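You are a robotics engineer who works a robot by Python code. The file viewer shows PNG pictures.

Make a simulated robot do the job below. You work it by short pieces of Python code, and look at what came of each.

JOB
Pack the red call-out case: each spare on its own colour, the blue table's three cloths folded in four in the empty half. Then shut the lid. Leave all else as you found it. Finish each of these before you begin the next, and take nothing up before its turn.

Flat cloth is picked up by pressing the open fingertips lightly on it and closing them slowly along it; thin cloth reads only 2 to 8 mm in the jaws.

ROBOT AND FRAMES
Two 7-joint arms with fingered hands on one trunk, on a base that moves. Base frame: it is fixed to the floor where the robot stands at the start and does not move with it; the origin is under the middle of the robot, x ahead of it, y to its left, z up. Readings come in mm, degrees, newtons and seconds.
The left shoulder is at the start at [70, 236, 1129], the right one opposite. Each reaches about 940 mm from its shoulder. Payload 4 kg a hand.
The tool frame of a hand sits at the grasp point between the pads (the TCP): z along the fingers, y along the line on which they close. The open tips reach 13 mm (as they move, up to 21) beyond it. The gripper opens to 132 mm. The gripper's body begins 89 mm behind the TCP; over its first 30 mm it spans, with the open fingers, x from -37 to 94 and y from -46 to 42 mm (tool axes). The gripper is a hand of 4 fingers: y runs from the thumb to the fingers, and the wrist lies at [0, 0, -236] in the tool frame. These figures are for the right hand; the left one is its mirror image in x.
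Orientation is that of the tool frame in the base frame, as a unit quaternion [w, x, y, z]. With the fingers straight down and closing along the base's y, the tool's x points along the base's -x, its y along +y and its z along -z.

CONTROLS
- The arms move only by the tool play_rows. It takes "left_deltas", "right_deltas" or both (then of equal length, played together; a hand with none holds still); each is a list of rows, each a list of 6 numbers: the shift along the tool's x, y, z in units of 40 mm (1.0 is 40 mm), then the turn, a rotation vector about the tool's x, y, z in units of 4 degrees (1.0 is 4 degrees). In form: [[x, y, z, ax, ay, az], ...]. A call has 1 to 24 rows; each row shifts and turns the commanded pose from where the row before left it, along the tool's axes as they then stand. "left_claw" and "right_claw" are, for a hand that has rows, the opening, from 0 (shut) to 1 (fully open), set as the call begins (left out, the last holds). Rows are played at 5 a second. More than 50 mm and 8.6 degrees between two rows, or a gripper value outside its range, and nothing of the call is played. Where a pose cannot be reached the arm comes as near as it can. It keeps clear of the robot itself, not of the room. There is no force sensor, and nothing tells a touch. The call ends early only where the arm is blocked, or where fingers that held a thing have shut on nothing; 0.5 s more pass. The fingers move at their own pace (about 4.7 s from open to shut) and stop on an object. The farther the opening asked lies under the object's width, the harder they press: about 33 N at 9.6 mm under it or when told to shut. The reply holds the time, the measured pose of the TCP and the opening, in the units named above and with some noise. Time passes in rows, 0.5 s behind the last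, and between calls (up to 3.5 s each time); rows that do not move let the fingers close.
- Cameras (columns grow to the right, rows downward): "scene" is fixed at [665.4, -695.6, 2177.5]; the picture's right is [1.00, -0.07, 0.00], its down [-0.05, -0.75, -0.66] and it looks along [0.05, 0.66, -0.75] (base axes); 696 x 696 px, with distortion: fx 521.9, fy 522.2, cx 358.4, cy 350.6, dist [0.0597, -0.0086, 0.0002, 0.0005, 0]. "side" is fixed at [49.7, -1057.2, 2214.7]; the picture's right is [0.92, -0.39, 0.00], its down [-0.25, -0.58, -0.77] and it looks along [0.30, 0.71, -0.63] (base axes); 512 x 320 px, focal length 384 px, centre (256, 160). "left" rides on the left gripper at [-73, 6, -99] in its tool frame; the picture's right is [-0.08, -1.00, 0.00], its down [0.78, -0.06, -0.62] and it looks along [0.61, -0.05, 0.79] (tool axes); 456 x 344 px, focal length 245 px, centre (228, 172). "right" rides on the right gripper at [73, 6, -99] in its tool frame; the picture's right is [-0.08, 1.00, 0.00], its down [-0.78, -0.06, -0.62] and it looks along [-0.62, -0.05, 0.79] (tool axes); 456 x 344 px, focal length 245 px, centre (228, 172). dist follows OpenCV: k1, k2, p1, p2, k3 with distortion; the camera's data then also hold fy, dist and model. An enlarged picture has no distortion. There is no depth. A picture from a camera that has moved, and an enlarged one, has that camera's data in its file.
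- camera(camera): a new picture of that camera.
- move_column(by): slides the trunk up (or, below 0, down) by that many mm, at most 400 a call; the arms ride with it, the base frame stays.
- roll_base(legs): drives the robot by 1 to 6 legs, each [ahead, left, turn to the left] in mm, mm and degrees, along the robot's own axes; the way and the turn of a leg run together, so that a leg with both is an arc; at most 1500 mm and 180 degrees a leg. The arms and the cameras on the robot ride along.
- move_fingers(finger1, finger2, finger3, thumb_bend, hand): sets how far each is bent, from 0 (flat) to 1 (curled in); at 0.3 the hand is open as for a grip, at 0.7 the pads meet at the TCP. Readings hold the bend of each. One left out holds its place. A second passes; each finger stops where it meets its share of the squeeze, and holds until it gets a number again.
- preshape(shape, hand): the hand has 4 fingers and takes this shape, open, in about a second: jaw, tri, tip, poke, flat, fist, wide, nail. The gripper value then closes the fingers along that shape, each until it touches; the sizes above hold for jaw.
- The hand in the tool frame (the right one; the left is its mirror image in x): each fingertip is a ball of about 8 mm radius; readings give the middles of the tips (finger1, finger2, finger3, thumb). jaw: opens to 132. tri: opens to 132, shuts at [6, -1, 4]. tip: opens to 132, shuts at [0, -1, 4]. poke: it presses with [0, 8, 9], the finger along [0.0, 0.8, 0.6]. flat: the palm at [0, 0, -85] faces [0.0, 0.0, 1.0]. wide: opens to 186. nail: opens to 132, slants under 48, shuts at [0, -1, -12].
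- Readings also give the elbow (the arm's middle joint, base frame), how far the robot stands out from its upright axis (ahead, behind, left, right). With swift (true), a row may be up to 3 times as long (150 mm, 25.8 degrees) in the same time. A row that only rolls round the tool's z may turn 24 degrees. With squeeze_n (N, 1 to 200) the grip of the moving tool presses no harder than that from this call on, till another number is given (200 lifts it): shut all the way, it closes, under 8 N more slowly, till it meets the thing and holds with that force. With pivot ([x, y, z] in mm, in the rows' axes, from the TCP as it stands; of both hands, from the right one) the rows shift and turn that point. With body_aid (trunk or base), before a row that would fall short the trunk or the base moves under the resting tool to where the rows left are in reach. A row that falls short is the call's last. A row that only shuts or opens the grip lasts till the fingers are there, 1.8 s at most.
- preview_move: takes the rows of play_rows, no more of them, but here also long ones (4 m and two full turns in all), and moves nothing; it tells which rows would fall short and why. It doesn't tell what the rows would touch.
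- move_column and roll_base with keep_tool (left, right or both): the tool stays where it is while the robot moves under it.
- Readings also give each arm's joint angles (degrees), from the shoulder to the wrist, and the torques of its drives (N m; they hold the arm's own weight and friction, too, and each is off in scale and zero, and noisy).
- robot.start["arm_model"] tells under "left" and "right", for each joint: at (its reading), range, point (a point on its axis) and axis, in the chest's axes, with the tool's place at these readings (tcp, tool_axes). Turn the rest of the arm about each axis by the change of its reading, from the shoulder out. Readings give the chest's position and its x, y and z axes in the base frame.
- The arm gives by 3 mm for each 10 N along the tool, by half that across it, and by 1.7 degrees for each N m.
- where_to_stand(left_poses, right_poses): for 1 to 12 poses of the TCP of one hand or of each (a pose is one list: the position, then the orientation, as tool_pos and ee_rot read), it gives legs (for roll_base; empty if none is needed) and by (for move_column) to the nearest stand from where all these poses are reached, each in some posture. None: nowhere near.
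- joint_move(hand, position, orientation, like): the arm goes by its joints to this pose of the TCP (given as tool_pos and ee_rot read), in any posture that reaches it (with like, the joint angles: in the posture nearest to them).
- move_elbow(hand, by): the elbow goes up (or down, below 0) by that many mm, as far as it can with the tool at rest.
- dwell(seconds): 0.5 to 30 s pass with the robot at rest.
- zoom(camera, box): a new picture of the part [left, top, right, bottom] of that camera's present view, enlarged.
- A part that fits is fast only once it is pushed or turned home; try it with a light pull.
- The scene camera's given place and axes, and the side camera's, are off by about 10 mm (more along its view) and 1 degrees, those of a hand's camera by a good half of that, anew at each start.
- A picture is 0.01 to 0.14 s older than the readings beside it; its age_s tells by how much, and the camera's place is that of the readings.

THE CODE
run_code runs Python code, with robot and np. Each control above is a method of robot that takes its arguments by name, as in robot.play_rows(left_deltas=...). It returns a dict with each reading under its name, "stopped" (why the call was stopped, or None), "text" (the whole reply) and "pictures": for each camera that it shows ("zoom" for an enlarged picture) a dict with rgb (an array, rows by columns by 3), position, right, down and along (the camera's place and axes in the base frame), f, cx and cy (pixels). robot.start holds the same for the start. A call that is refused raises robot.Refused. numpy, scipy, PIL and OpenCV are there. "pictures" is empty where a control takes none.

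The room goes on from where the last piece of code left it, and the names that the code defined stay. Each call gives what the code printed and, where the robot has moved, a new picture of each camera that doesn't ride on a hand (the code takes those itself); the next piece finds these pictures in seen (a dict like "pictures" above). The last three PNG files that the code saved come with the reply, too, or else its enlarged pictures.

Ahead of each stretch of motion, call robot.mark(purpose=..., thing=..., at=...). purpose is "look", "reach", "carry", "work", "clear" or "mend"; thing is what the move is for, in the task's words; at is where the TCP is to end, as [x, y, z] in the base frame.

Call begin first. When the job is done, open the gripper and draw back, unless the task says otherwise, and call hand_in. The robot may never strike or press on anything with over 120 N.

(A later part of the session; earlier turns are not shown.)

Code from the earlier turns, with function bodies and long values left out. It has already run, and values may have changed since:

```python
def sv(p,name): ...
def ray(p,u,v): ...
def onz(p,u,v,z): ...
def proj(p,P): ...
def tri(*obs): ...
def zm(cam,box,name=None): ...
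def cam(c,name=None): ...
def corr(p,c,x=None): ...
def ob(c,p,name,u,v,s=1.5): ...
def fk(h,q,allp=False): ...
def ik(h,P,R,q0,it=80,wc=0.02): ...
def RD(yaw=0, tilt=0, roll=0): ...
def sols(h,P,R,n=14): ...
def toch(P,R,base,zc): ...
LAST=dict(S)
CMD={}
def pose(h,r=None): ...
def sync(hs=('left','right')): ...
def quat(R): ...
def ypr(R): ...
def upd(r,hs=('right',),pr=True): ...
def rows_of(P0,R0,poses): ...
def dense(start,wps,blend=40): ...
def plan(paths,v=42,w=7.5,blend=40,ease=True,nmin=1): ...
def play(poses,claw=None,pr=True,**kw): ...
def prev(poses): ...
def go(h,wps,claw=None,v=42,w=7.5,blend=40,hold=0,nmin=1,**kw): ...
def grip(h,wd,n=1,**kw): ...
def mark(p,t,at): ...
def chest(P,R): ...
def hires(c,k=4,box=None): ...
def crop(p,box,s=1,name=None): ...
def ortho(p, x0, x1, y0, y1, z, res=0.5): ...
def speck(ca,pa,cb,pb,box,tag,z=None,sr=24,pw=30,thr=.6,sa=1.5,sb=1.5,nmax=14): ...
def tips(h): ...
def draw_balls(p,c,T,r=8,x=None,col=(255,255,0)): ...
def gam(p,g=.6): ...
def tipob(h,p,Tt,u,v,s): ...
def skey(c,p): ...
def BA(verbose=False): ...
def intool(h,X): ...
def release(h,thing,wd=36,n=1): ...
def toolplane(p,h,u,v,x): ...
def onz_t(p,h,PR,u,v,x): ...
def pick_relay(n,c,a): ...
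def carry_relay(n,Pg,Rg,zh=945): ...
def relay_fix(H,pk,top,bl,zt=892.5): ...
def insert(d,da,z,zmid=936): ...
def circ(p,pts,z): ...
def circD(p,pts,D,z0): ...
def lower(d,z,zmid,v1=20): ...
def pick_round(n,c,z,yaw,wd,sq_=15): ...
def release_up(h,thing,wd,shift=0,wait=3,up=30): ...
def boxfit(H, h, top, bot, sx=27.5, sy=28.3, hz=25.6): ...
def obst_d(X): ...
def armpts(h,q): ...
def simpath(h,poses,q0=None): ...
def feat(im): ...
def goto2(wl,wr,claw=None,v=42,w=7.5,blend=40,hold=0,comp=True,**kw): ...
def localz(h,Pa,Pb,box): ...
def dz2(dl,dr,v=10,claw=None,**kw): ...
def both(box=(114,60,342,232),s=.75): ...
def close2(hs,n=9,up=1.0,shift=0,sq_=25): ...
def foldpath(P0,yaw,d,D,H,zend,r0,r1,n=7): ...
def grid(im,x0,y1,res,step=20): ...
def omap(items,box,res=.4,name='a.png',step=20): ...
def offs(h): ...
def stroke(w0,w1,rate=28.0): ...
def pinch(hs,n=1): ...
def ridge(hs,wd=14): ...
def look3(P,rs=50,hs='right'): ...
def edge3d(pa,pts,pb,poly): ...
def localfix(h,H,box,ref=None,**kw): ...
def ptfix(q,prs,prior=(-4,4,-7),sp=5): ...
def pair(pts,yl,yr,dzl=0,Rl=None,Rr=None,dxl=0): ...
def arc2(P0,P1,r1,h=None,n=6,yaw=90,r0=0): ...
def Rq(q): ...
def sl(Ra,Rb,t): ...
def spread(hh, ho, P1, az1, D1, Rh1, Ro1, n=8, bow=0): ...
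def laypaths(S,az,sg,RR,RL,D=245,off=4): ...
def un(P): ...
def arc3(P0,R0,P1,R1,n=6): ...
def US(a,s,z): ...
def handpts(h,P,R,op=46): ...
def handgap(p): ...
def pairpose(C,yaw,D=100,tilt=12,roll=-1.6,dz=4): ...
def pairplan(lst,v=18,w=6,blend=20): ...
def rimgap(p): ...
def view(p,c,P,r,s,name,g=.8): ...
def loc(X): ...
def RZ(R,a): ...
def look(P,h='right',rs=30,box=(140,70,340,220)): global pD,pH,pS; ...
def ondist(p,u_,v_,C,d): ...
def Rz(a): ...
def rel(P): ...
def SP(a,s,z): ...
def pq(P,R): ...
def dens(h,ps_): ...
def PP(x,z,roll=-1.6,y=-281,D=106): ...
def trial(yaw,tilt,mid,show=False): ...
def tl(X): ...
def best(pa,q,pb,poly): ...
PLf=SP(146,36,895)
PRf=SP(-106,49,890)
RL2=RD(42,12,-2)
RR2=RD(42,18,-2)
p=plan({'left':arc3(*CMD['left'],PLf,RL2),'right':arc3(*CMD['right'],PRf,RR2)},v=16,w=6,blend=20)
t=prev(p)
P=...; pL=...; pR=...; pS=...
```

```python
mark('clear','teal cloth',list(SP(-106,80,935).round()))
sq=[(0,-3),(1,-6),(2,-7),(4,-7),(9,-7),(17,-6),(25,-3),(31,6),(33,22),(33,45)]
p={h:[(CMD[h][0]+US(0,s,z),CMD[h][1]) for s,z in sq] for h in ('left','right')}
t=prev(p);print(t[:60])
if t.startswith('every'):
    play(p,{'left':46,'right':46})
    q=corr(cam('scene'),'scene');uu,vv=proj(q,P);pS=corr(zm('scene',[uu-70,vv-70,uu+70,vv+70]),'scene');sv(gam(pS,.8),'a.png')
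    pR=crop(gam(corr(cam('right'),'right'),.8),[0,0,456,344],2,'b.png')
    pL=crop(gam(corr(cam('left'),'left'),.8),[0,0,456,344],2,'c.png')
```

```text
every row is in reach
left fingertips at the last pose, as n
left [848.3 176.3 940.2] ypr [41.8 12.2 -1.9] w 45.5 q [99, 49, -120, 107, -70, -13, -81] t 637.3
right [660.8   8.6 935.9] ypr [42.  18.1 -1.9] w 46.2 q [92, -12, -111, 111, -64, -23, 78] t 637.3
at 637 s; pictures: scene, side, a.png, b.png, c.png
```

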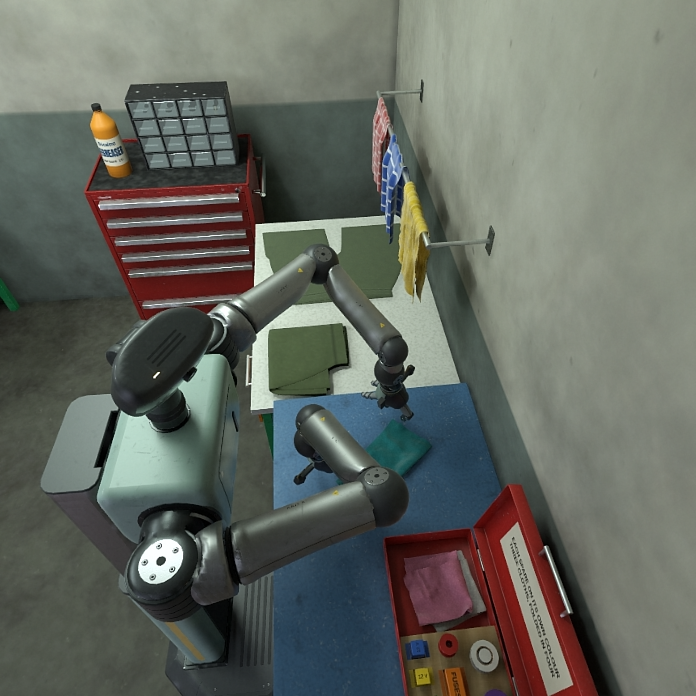

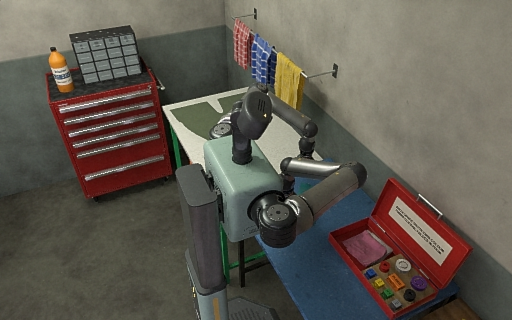

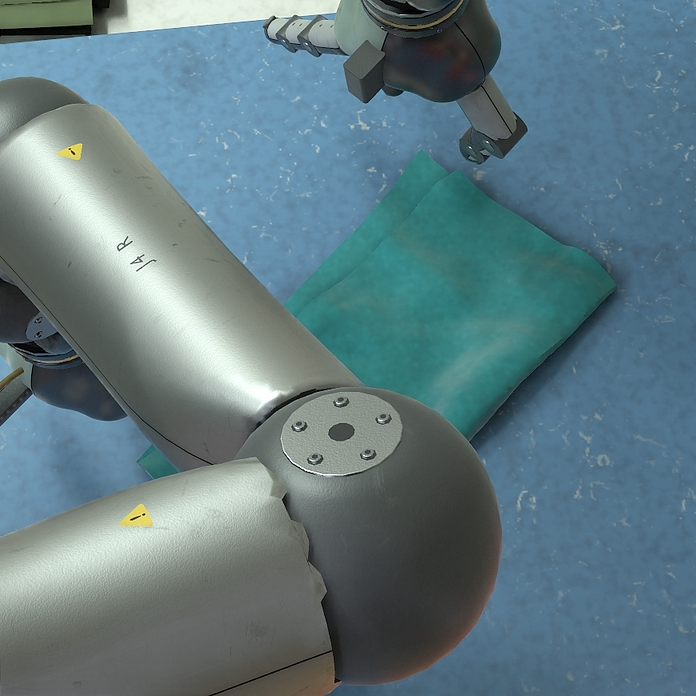

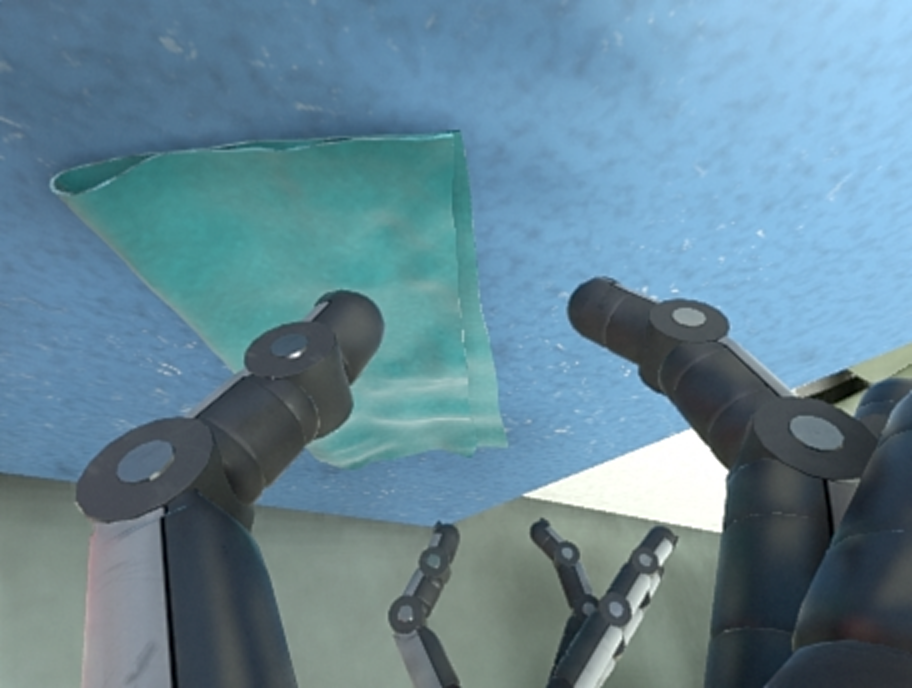

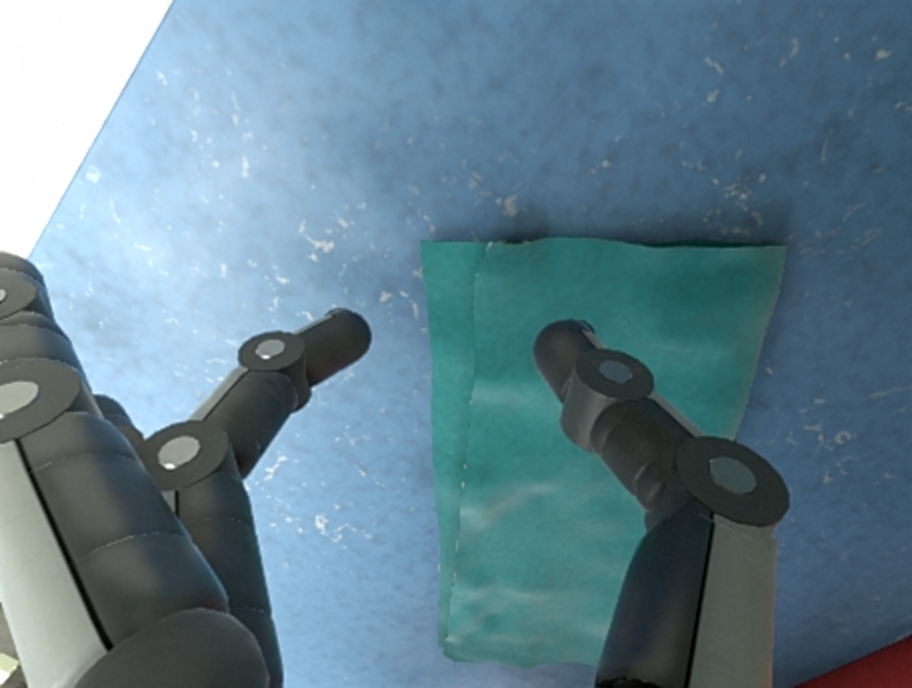

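```python
pLz=crop(gam(corr(zm('left',[170,170,330,290]),'left'),.7),[0,0,456,344],2,'a.png')
for nm,q,z in (('H',(420,240),863),('G',(491,242),866),('foldL',(786,246),870),('edge',(432,400),863),('edge',(435,470),863),('edge',(440,530),863),('edge',(441,580),863),('top',(471,400),865),('top',(464,470),865),('top',(459,530),865),('top',(453,580),865),('F',(440,650),863)): print('L',nm,rel(onz(pL,*q,z)))
for nm,q,z in (('F',(460,130),859),('fold',(50,183),867),('fold',(160,296),867),('fold',(230,362),867),('edge',(480,300),859),('top',(461,300),861),('edge',(493,360),859),('top',(466,360),861)): print('R',nm,rel(onz(pR,*q,z)))
```

```text
L H [156.7  86.2]
L G [157.3  57.4]
L foldL [159.4 -56.4]
L edge [80.4 81.6]
L edge [38.5 80.3]
L edge [-2.9 77.6]
L edge [-42.3  76.9]
L top [82.3 63.2]
L top [40.7 65.5]
L top [-0.4 67.2]
L top [-39.5  69.9]
L F [-106.7   77.3]
R F [-110.1   84.5]
R fold [-116.9  -51.4]
R fold [-57.6 -52.1]
R fold [ -2. -50.]
R edge [-19.9  83.7]
R top [-24.   74.9]
R edge [36.5 86.6]
R top [30.2 71.5]
at 637 s; pictures: a.png
```

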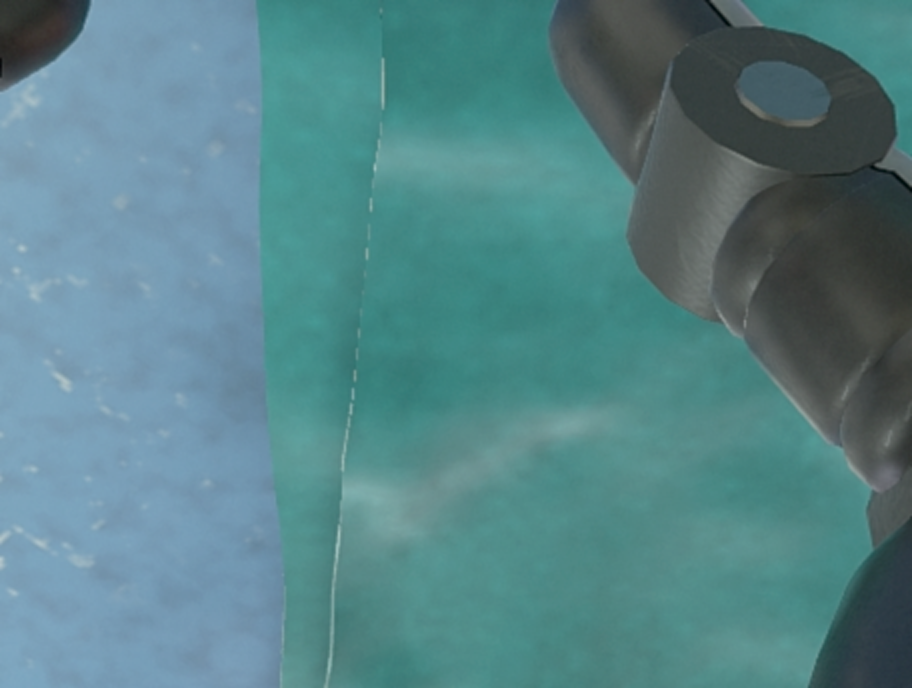

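```python
GL=SP(25,75,886);GR=SP(22,-35,888);yawp=135
RLm=RD(yawp,-9,-1.6);RRm=RD(yawp,11,-1.6)
p=plan({'left':[(SP(115,85,955),sl(RL2,RLm,.35)),(GL+US(8,12,45),sl(RL2,RLm,.9)),(GL,RLm)],'right':[(SP(-75,25,950),sl(RR2,RRm,.35)),(GR+US(-10,-8,45),sl(RR2,RRm,.9)),(GR,RRm)]},v=22,w=7.5,blend=25)
pf={h:p[h]+[(p[h][-1][0]-[0,0,17],p[h][-1][1])] for h in p}
t=prev(pf);print(len(p['left']),t[:400]);print(handgap(pf))
if t.startswith('every') and min(handgap(pf))>15:
    mark('reach','teal cloth',list(GR.round()))
    play(p);print([rel(t) for t in tips('left')[[1,3]]],[rel(t) for t in tips('right')[[1,3]]])
    pR=crop(gam(corr(cam('right'),'right'),.8),[0,0,456,344],2,'b.png')
    pL=crop(gam(corr(cam('left'),'left'),.8),[0,0,456,344],2,'c.png')
    pLz=crop(gam(corr(zm('left',[140,110,310,238]),'left'),.7),[0,0,456,344],2,'a.png')
```

```text
15 every row is in reach
left fingertips at the last pose, as now bent (base frame): [[669.0, 42.0, 880.0], [737.0, 73.0, 865.0], [702.0, 10.0, 886.0], [783.0, 118.0, 865.0]]
right fingertips at the last pose, as now bent (base frame): [[780.0, -74.0, 882.0], [812.0, -5.0, 868.0], [748.0, -42.0, 891.0], [856.0, 39.0, 868.0]]
[135, 124, 114, 104, 94, 82, 68, 56, 46, 41, 40, 41, 39, 31, 27, 27]
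left [759.2  95.3 886.8] ypr [134.8  -9.   -1.6] w 45.5 q [84, 58, -112, 119, -58, -16, 10] t 641.5
right [834.4  15.8 889.3] ypr [134.8  11.1  -1.5] w 46.2 q [89, -20, -126, 54, -54, 29, -53] t 641.5
[array([-5.8, 74. ]), array([57.2, 74.2])] [array([ -9.9, -33.3]), array([ 53.4, -33.7])]
at 642 s; pictures: scene, side, b.png, c.png, a.png
```

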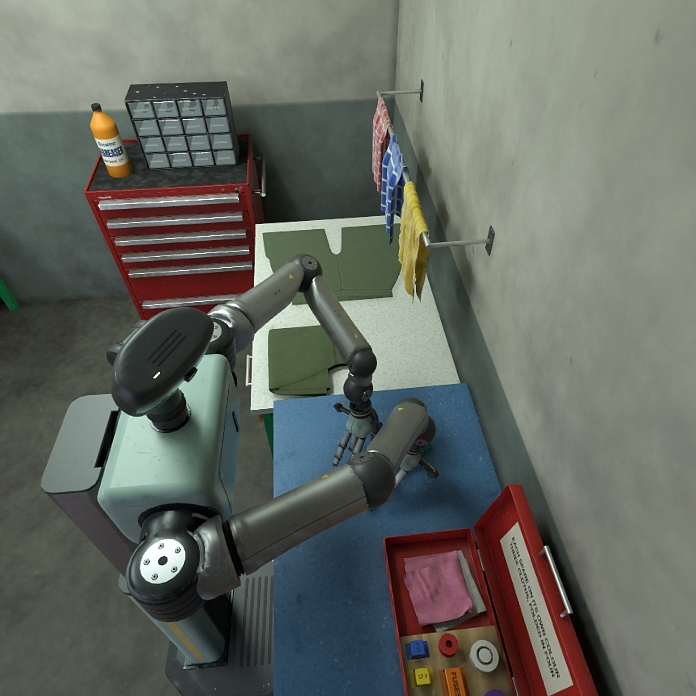

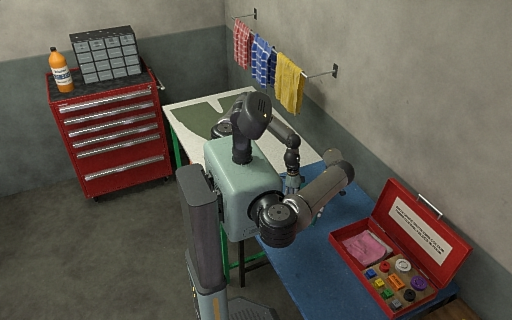

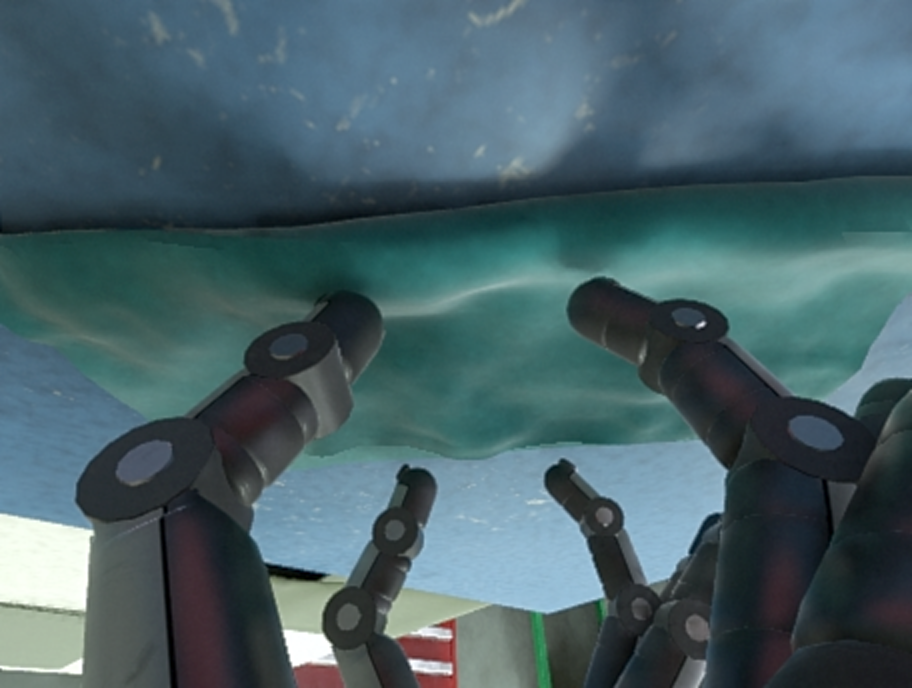

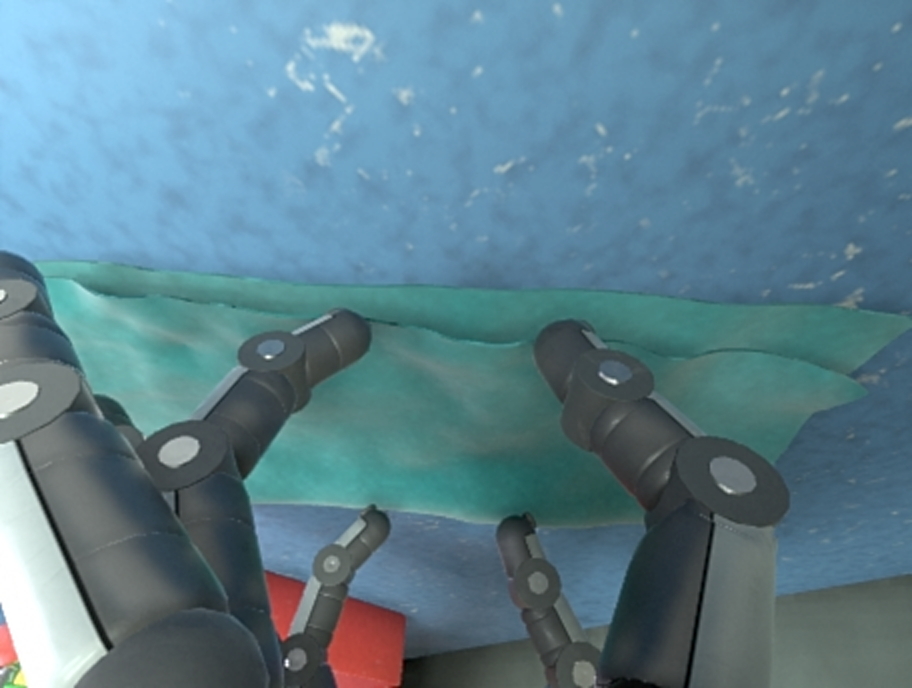

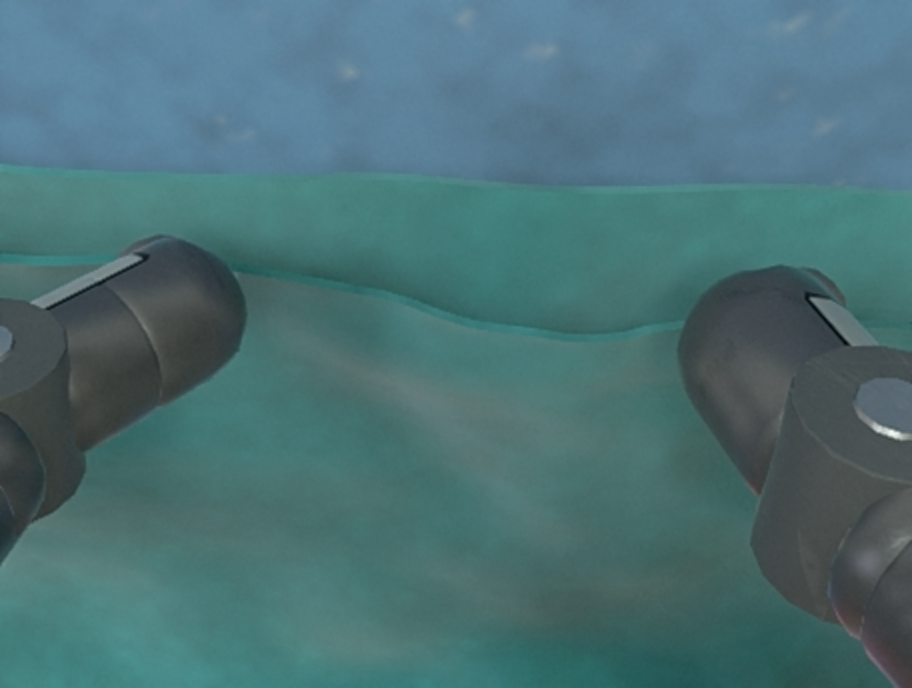

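```python
P,R=pose('left');ft=np.array(LAST['left_fingertips'])
zc=877.3-(P[2]-(P+R@np.array([0,0,15.3]))[2]);print('cloth top z (left frame)',zc)
for q in ((150,172),(230,175),(480,183),(800,188),(880,190)): print('edge',rel(onz(pLz,*q,zc)))
for q in ((80,262),(240,272),(480,326),(680,326),(880,328)): print('top',rel(onz(pLz,*q,zc+1)))
for q,k in (((160,243),1),((812,278),3)):
    o,d=ray(pLz,*q);zt=ft[k,2]+10.5;s_=(zt-((o-P)@R)[2])/(d@R)[2];X=o+s_*d;print('nail',rel(X),((X-P)@R).round(1))
for q in ((340,224),(470,206),(590,192)): print('fold',rel(onz(pR,*q,866)))
```

```text
cloth top z (left frame) 862.1939051823946
edge [-12.9  75.8]
edge [-3.7 76.2]
edge [25.  77.6]
edge [61.2 80.2]
edge [70.1 80.7]
top [-23.1  61.5]
top [-3.5 61.7]
top [26.4 55. ]
top [51.3 57.5]
top [75.9 59.6]
nail [-10.   74.1] [-1.3 33.9 15.7]
nail [62.8 74.5] [ -2.1 -38.8  14.8]
fold [ 52.8 -50.1]
fold [ 19.3 -52.2]
fold [-10.3 -53.3]
at 642 s; pictures: none, as the robot has not moved
```

```python
RLm=RD(136,-9,-1.6);GL=SP(24.5,70.3,874.3);GR=SP(22,-35,870)
play(plan({'left':[(GL+[0,0,6],RLm),(GL,RLm)],'right':[(GR+[0,0,6],RRm),(GR,RRm)]},v=6,blend=3),pr=False)
for h in ('left','right'): print(h,'err',pose(h)[0]-CMD[h][0],LAST[h+'_joint torques'],np.array(LAST[h+'_fingertips'])[:,2])
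pR=crop(gam(corr(zm('right',[120,80,340,246]),'right'),.7),[0,0,456,344],2,'b.png')
pLz=crop(gam(corr(zm('left',[140,110,310,238]),'left'),.7),[0,0,456,344],2,'a.png')
```

```text
left err [-0.6 -0.3  3.2] [11.51, -0.11, 4.19, 0.71, 0.4, 0.39, -0.17] [-12.1   5.2  -9.7   2.7]
right err [-1.2  0.4  2.5] [20.85, 0.05, 5.62, -2.42, 0.14, 0.16, 0.04] [-12.3   5.1 -12.    3.8]
at 643 s; pictures: scene, side, b.png, a.png
```

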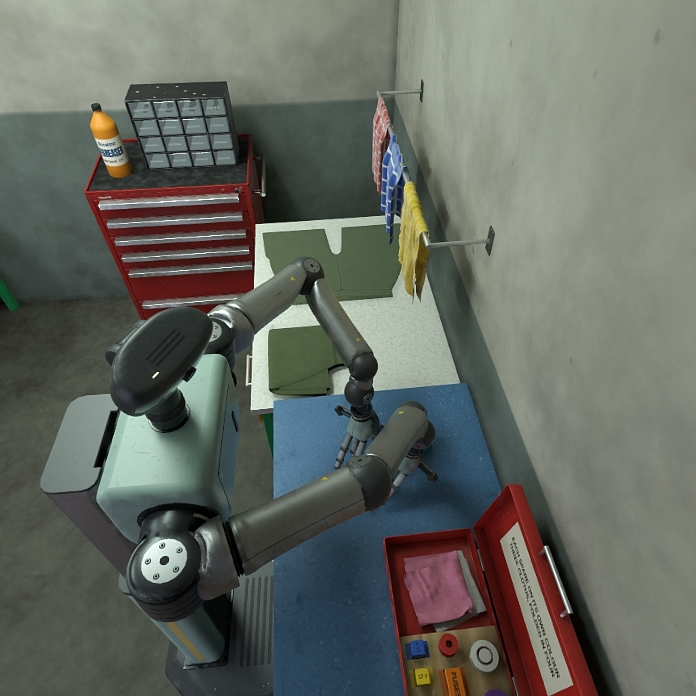

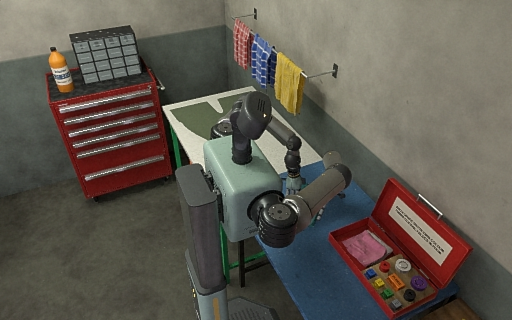

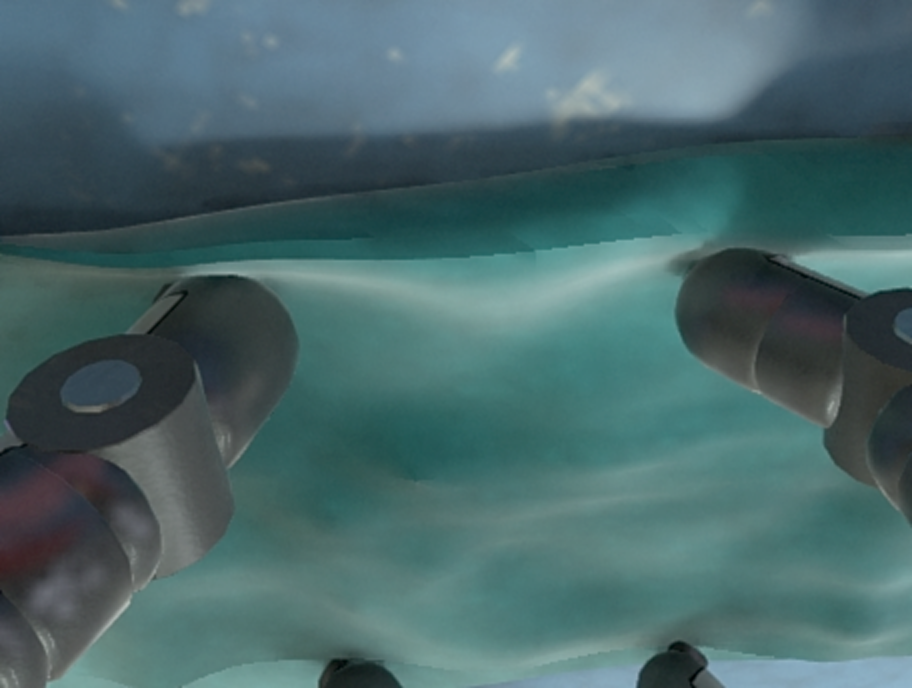

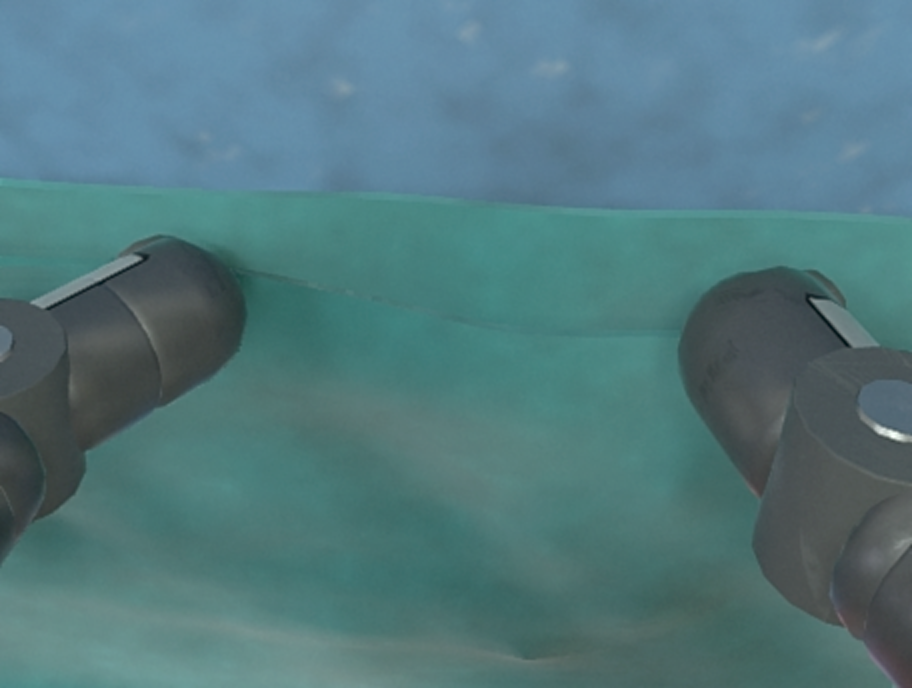

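```python
play({h:[CMD[h]]*4 for h in ('left','right')},{'left':28,'right':28},pr=False,squeeze_n=12)
for h in ('left','right'): print(h,'err',pose(h)[0]-CMD[h][0],LAST[h+'_width'],np.array(LAST[h+'_fingertips'])[[1,3]])
pR=crop(gam(corr(zm('right',[120,80,340,246]),'right'),.7),[0,0,456,344],2,'b.png')
pLz=crop(gam(corr(zm('left',[120,100,340,266]),'left'),.7),[0,0,456,344],2,'a.png')
```

```text
left err [-0.8 -0.1  1.7] 16.5 [[ -0.8  11.6   4.1]
 [ -0.2 -16.1   1.8]]
right err [-0.9  0.3  1.8] 15.0 [[ -0.9  13.9   5.2]
 [ -0.3 -16.3   3.1]]
at 645 s; pictures: scene, side, b.png, a.png
```

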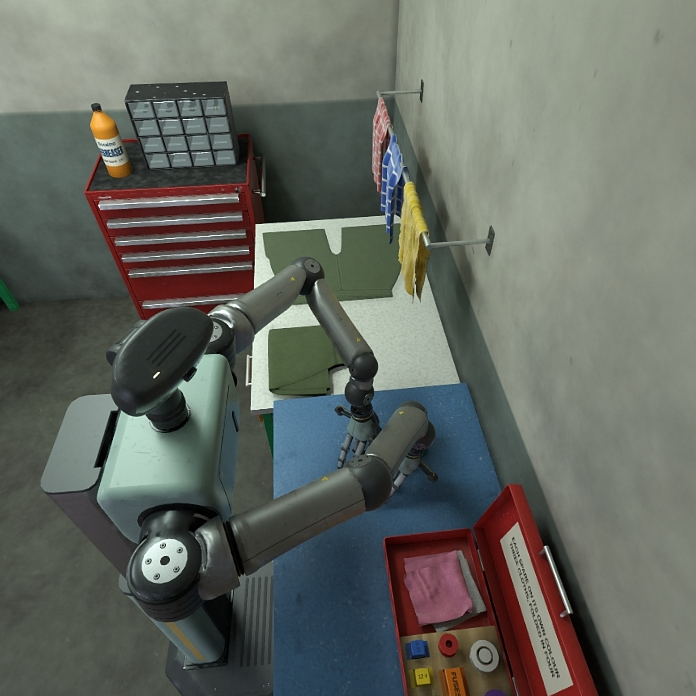

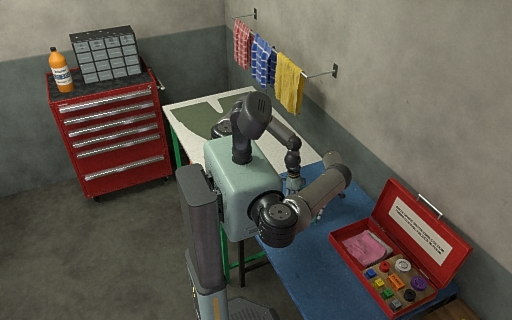

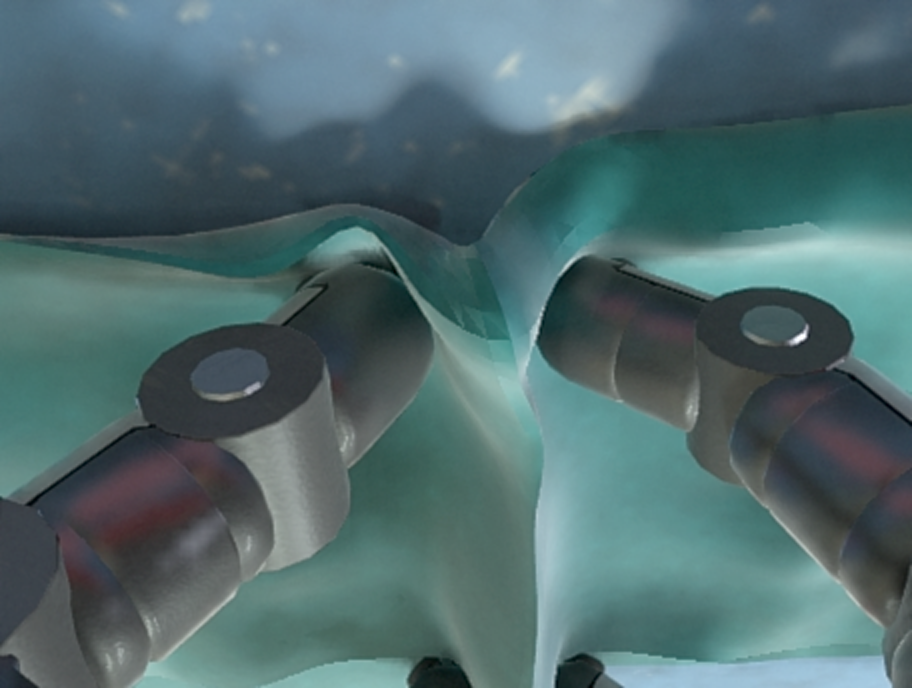

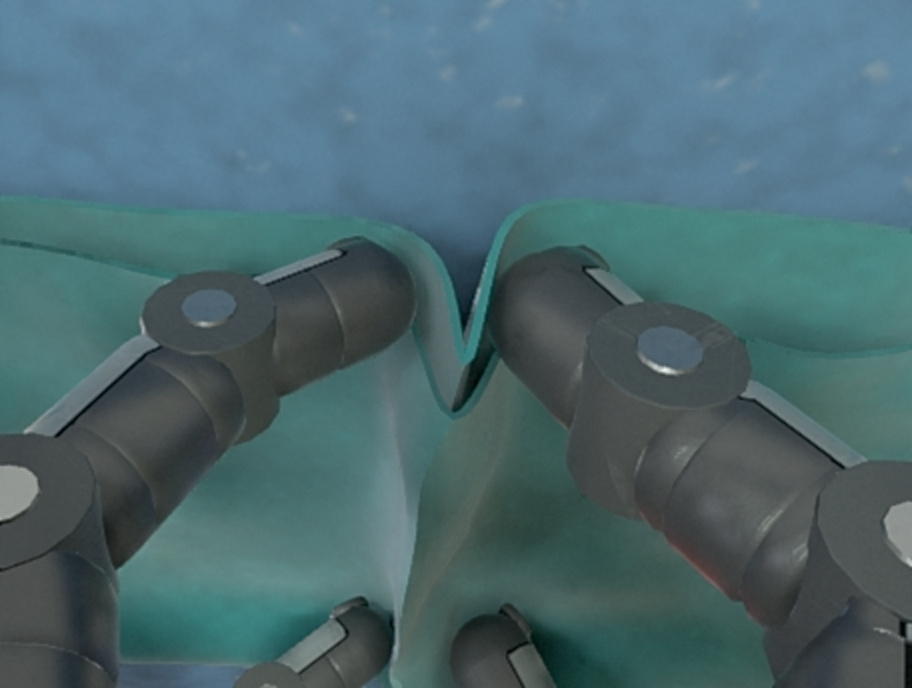

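```python
play({h:[(CMD[h][0]+[0,0,-.5],CMD[h][1])]*4 for h in ('left','right')},{'left':0,'right':0},squeeze_n=12)
for h in ('left','right'): t_=tips(h);print(np.linalg.norm(t_[1]-t_[3]))
pR=crop(gam(corr(zm('right',[120,80,340,246]),'right'),.7),[0,0,456,344],2,'b.png')
pLz=crop(gam(corr(zm('left',[120,100,340,266]),'left'),.7),[0,0,456,344],2,'a.png')
d=CMD['left'][0]-CMD['right'][0];print(np.hypot(d[0],d[1]),np.degrees(np.arctan2(d[1],d[0])))
```

```text
left [762.1  92.1 875.6] ypr [135.5  -9.1  -1.6] w 11.9 q [83, 57, -112, 118, -56, -17, 10] t 646.4
right [834.9  16.5 871.8] ypr [134.9  11.1  -1.4] w 7.9 q [86, -21, -125, 49, -55, 28, -56] t 646.4
  off by right [-0.4  0.7  2.3]
17.45107446548778
18.836400930114014
105.32967293217989 133.63995684023672
at 646 s; pictures: scene, side, b.png, a.png
```

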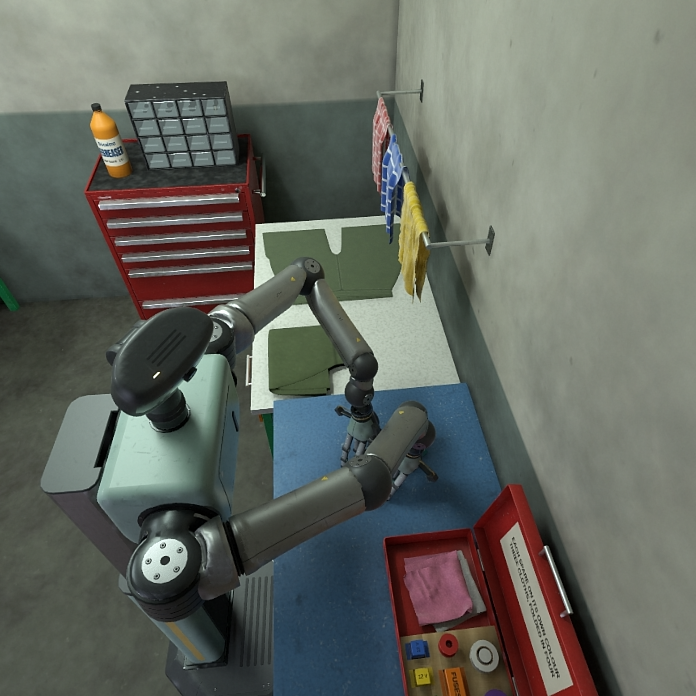

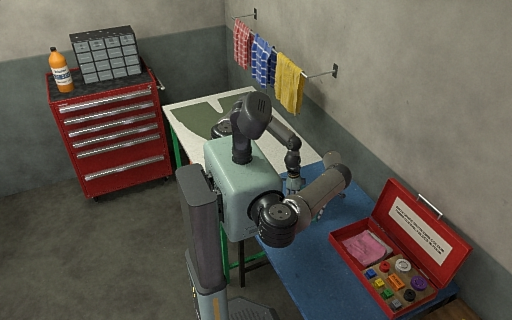

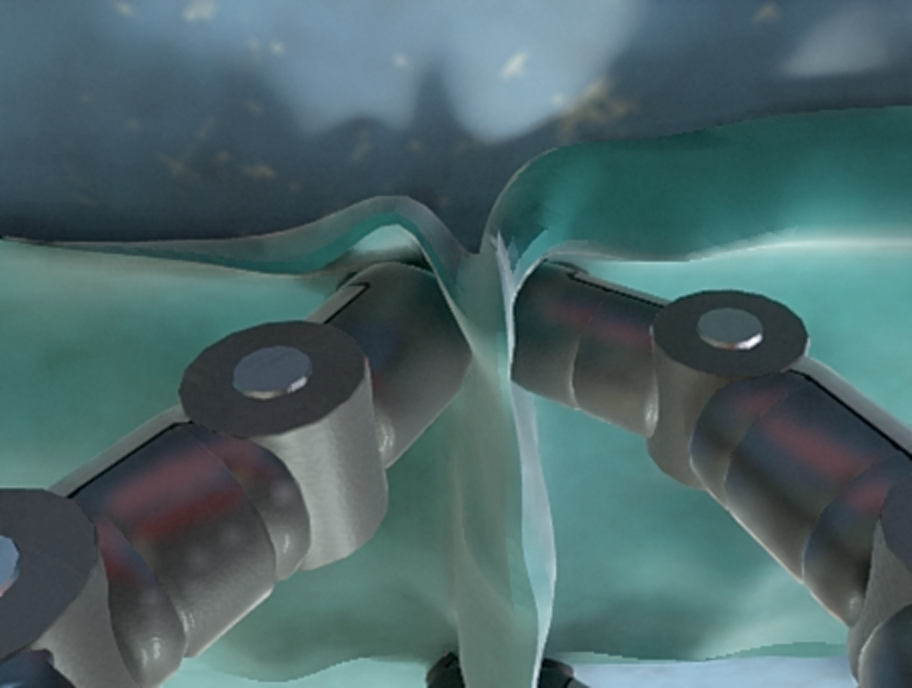

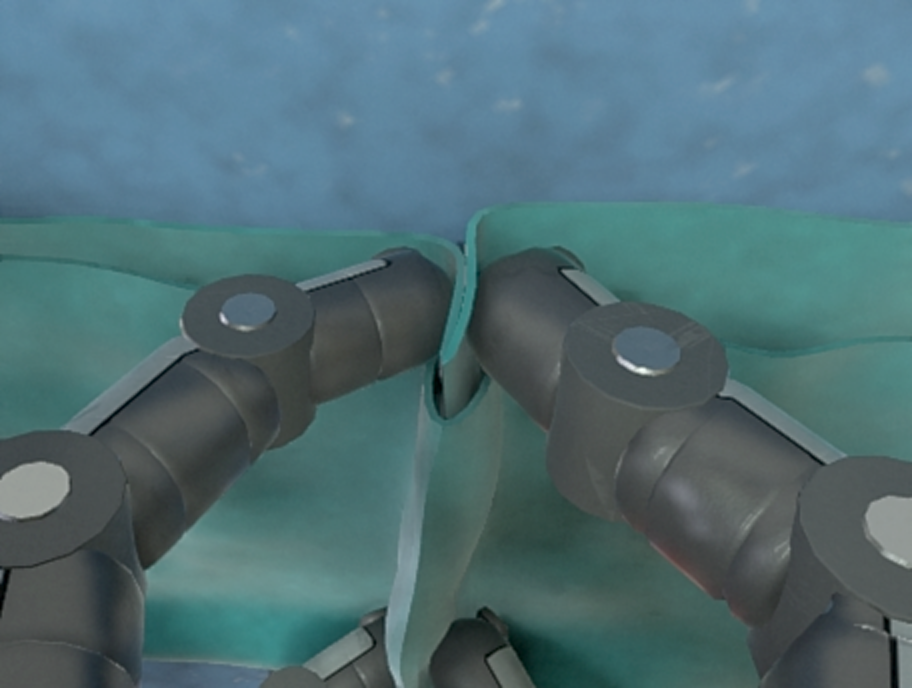

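```python
mark('carry','teal cloth',[718,-333,1020])
Cc=(CMD['left'][0]+CMD['right'][0])/2
p=pairplan([dict(C=(Cc[0],Cc[1],900),yaw=134,D=104,tilt=11),dict(C=(Cc[0]-3,Cc[1]-3,960),yaw=133,D=104,tilt=11.5),dict(C=(Cc[0]-25,Cc[1]-30,1018),yaw=128,D=104)],v=16)
t=prev(p);print(len(p['left']),t[:200],min(handgap(p)))
if t.startswith('every'):
    play(p)
    pR=crop(gam(corr(cam('right'),'right'),.8),[0,0,456,344],2,'b.png')
    pL=crop(gam(corr(cam('left'),'left'),.8),[0,0,456,344],2,'c.png')
    P=np.array([880,-290,890.]);q=corr(cam('scene'),'scene');uu,vv=proj(q,P);pS=corr(zm('scene',[uu-60,vv-60,uu+60,vv+60]),'scene');sv(gam(pS,.9),'a.png')
    q=corr(cam('side'),'side');uu,vv=proj(q,P);pD=crop(gam(corr(zm('side',[uu-48,vv-30,uu+48,vv+30]),'side'),.8),[0,0,512,320],2)
```

```text
11 every row is in reach
left fingertips at the last pose, as now bent (base frame): [[666.0, 34.0, 1016.0], [737.0, 61.0, 1021.0], [691.0, -3.0, 1027.0], [751.0, 72.0, 1021.0]]
right fingertips at the l 23
left [ 741.1   65.1 1022.3] ypr [127.7 -11.9  -1.6] w 6.6 q [99, 62, -104, 135, -71, -3, 19] t 649.2
right [ 805.3  -16.7 1019.1] ypr [128.3  12.2  -1.7] w 7.5 q [101, -5, -108, 79, -65, 23, -41] t 649.2
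at 651 s; pictures: scene, side, b.png, c.png, a.png
```

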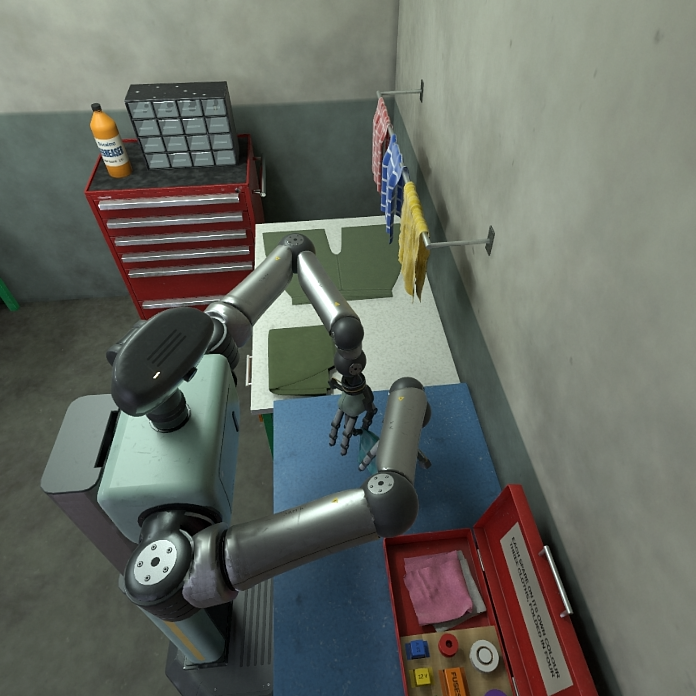

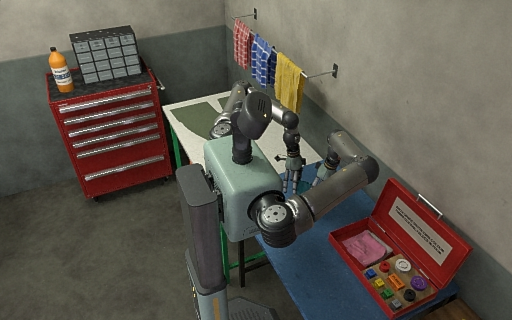

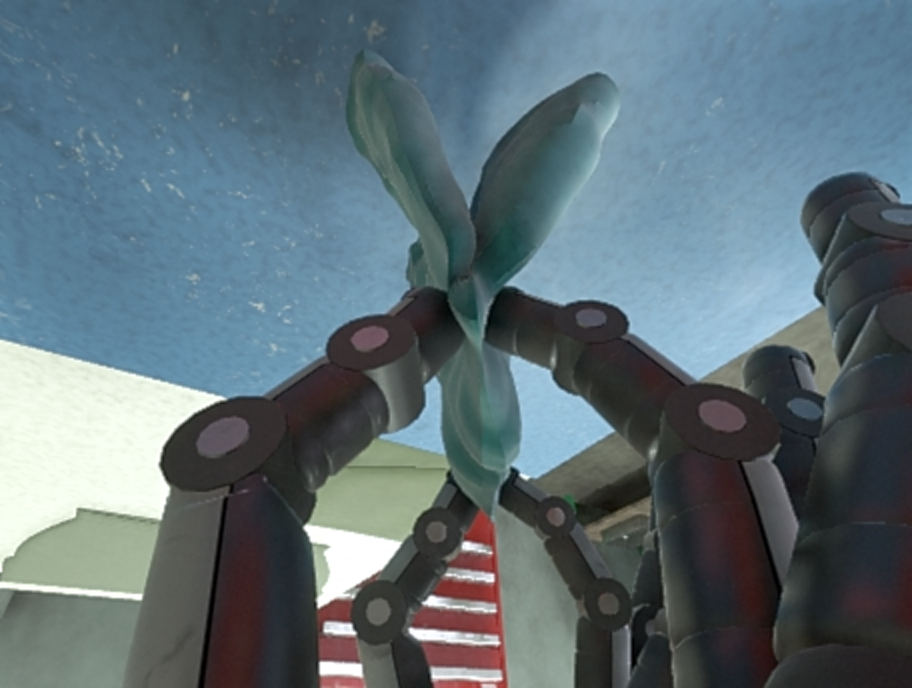

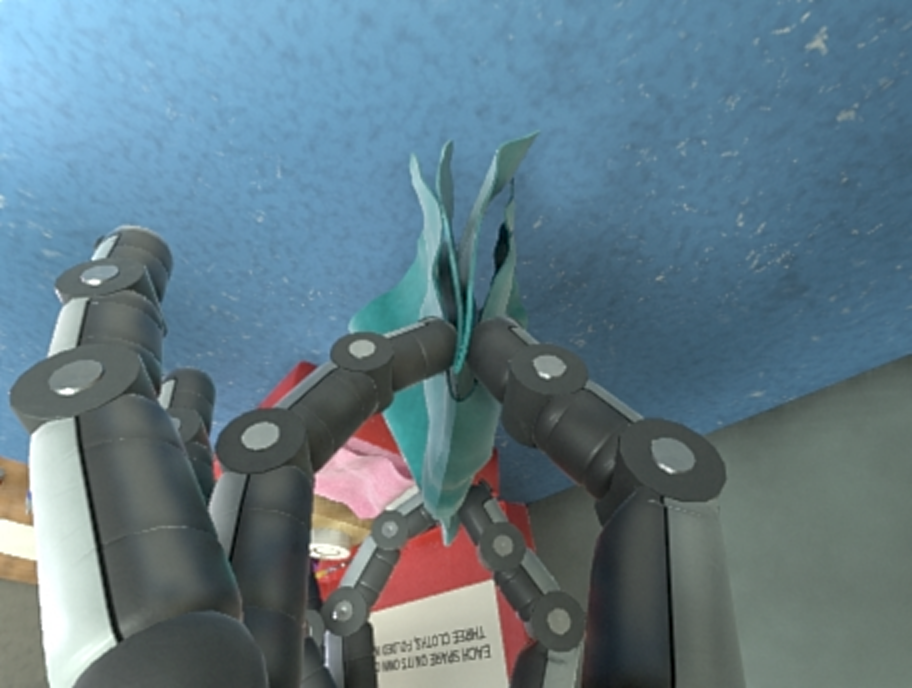

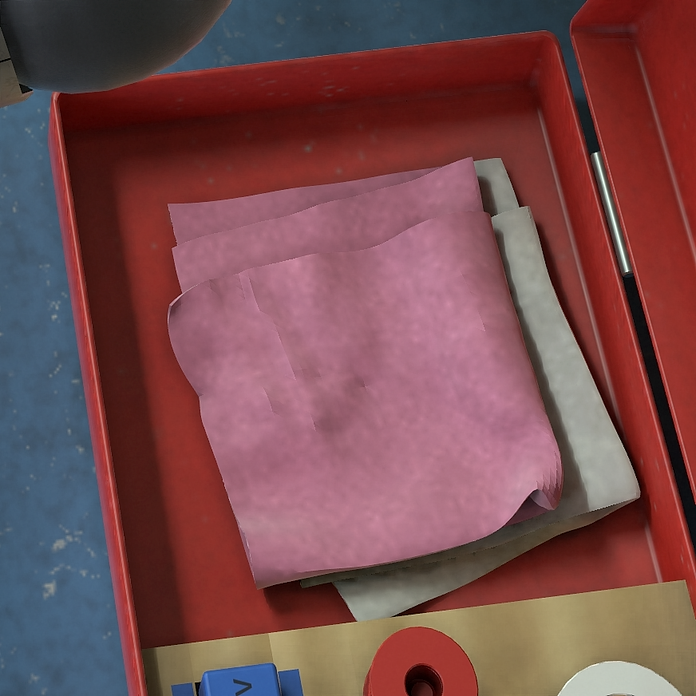

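```python
def PP(x,z,roll=-1.6,y=-285,D=104): return dict(C=(x,y,z),yaw=92,D=D,roll=roll)
p=pairplan([dict(C=(738,-70,1020),yaw=114,D=104),dict(C=(716,-180,1016),yaw=99,D=104),PP(716,1012)],v=24,blend=40)
keep=dict(CMD)
for h in p: CMD[h]=p[h][-1]
p2=pairplan([PP(765,1003,-8),PP(805,980,-20),PP(840,958,-27),PP(875,947,-27),PP(908,941,-22)],v=16)
CMD.update(keep)
t=prev({h:p[h]+p2[h] for h in p});print(len(p['left']),len(p2['left']),t[:100],min(handgap(p)),rimgap(p2))
if t.startswith('every'):
    play(p,pr=False);play(p2)
    q=corr(cam('side'),'side');uu,vv=proj(q,P);pD=crop(gam(corr(zm('side',[uu-56,vv-35,uu+56,vv+35]),'side'),.8),[0,0,512,320],2,'a.png')
    pR=crop(gam(corr(cam('right'),'right'),.8),[0,0,456,344],2,'b.png')
    pL=crop(gam(corr(cam('left'),'left'),.8),[0,0,456,344],2,'c.png')
```

```text
15 14 every row is in reach
left fingertips at the last pose, as now bent (base frame): [[828.0, -208.0, 9 29 58.0
left [ 904.8 -233.2  945.5] ypr [ 91.9 -11.9 -21.8] w 6.6 q [91, -18, -139, 36, -52, 64, -22] t 659.4
right [ 909.1 -336.3  941.9] ypr [ 92.3  12.3 -21.8] w 7.5 q [93, 14, -129, 52, -72, 48, -58] t 659.4
at 659 s; pictures: scene, side, a.png, b.png, c.png
```

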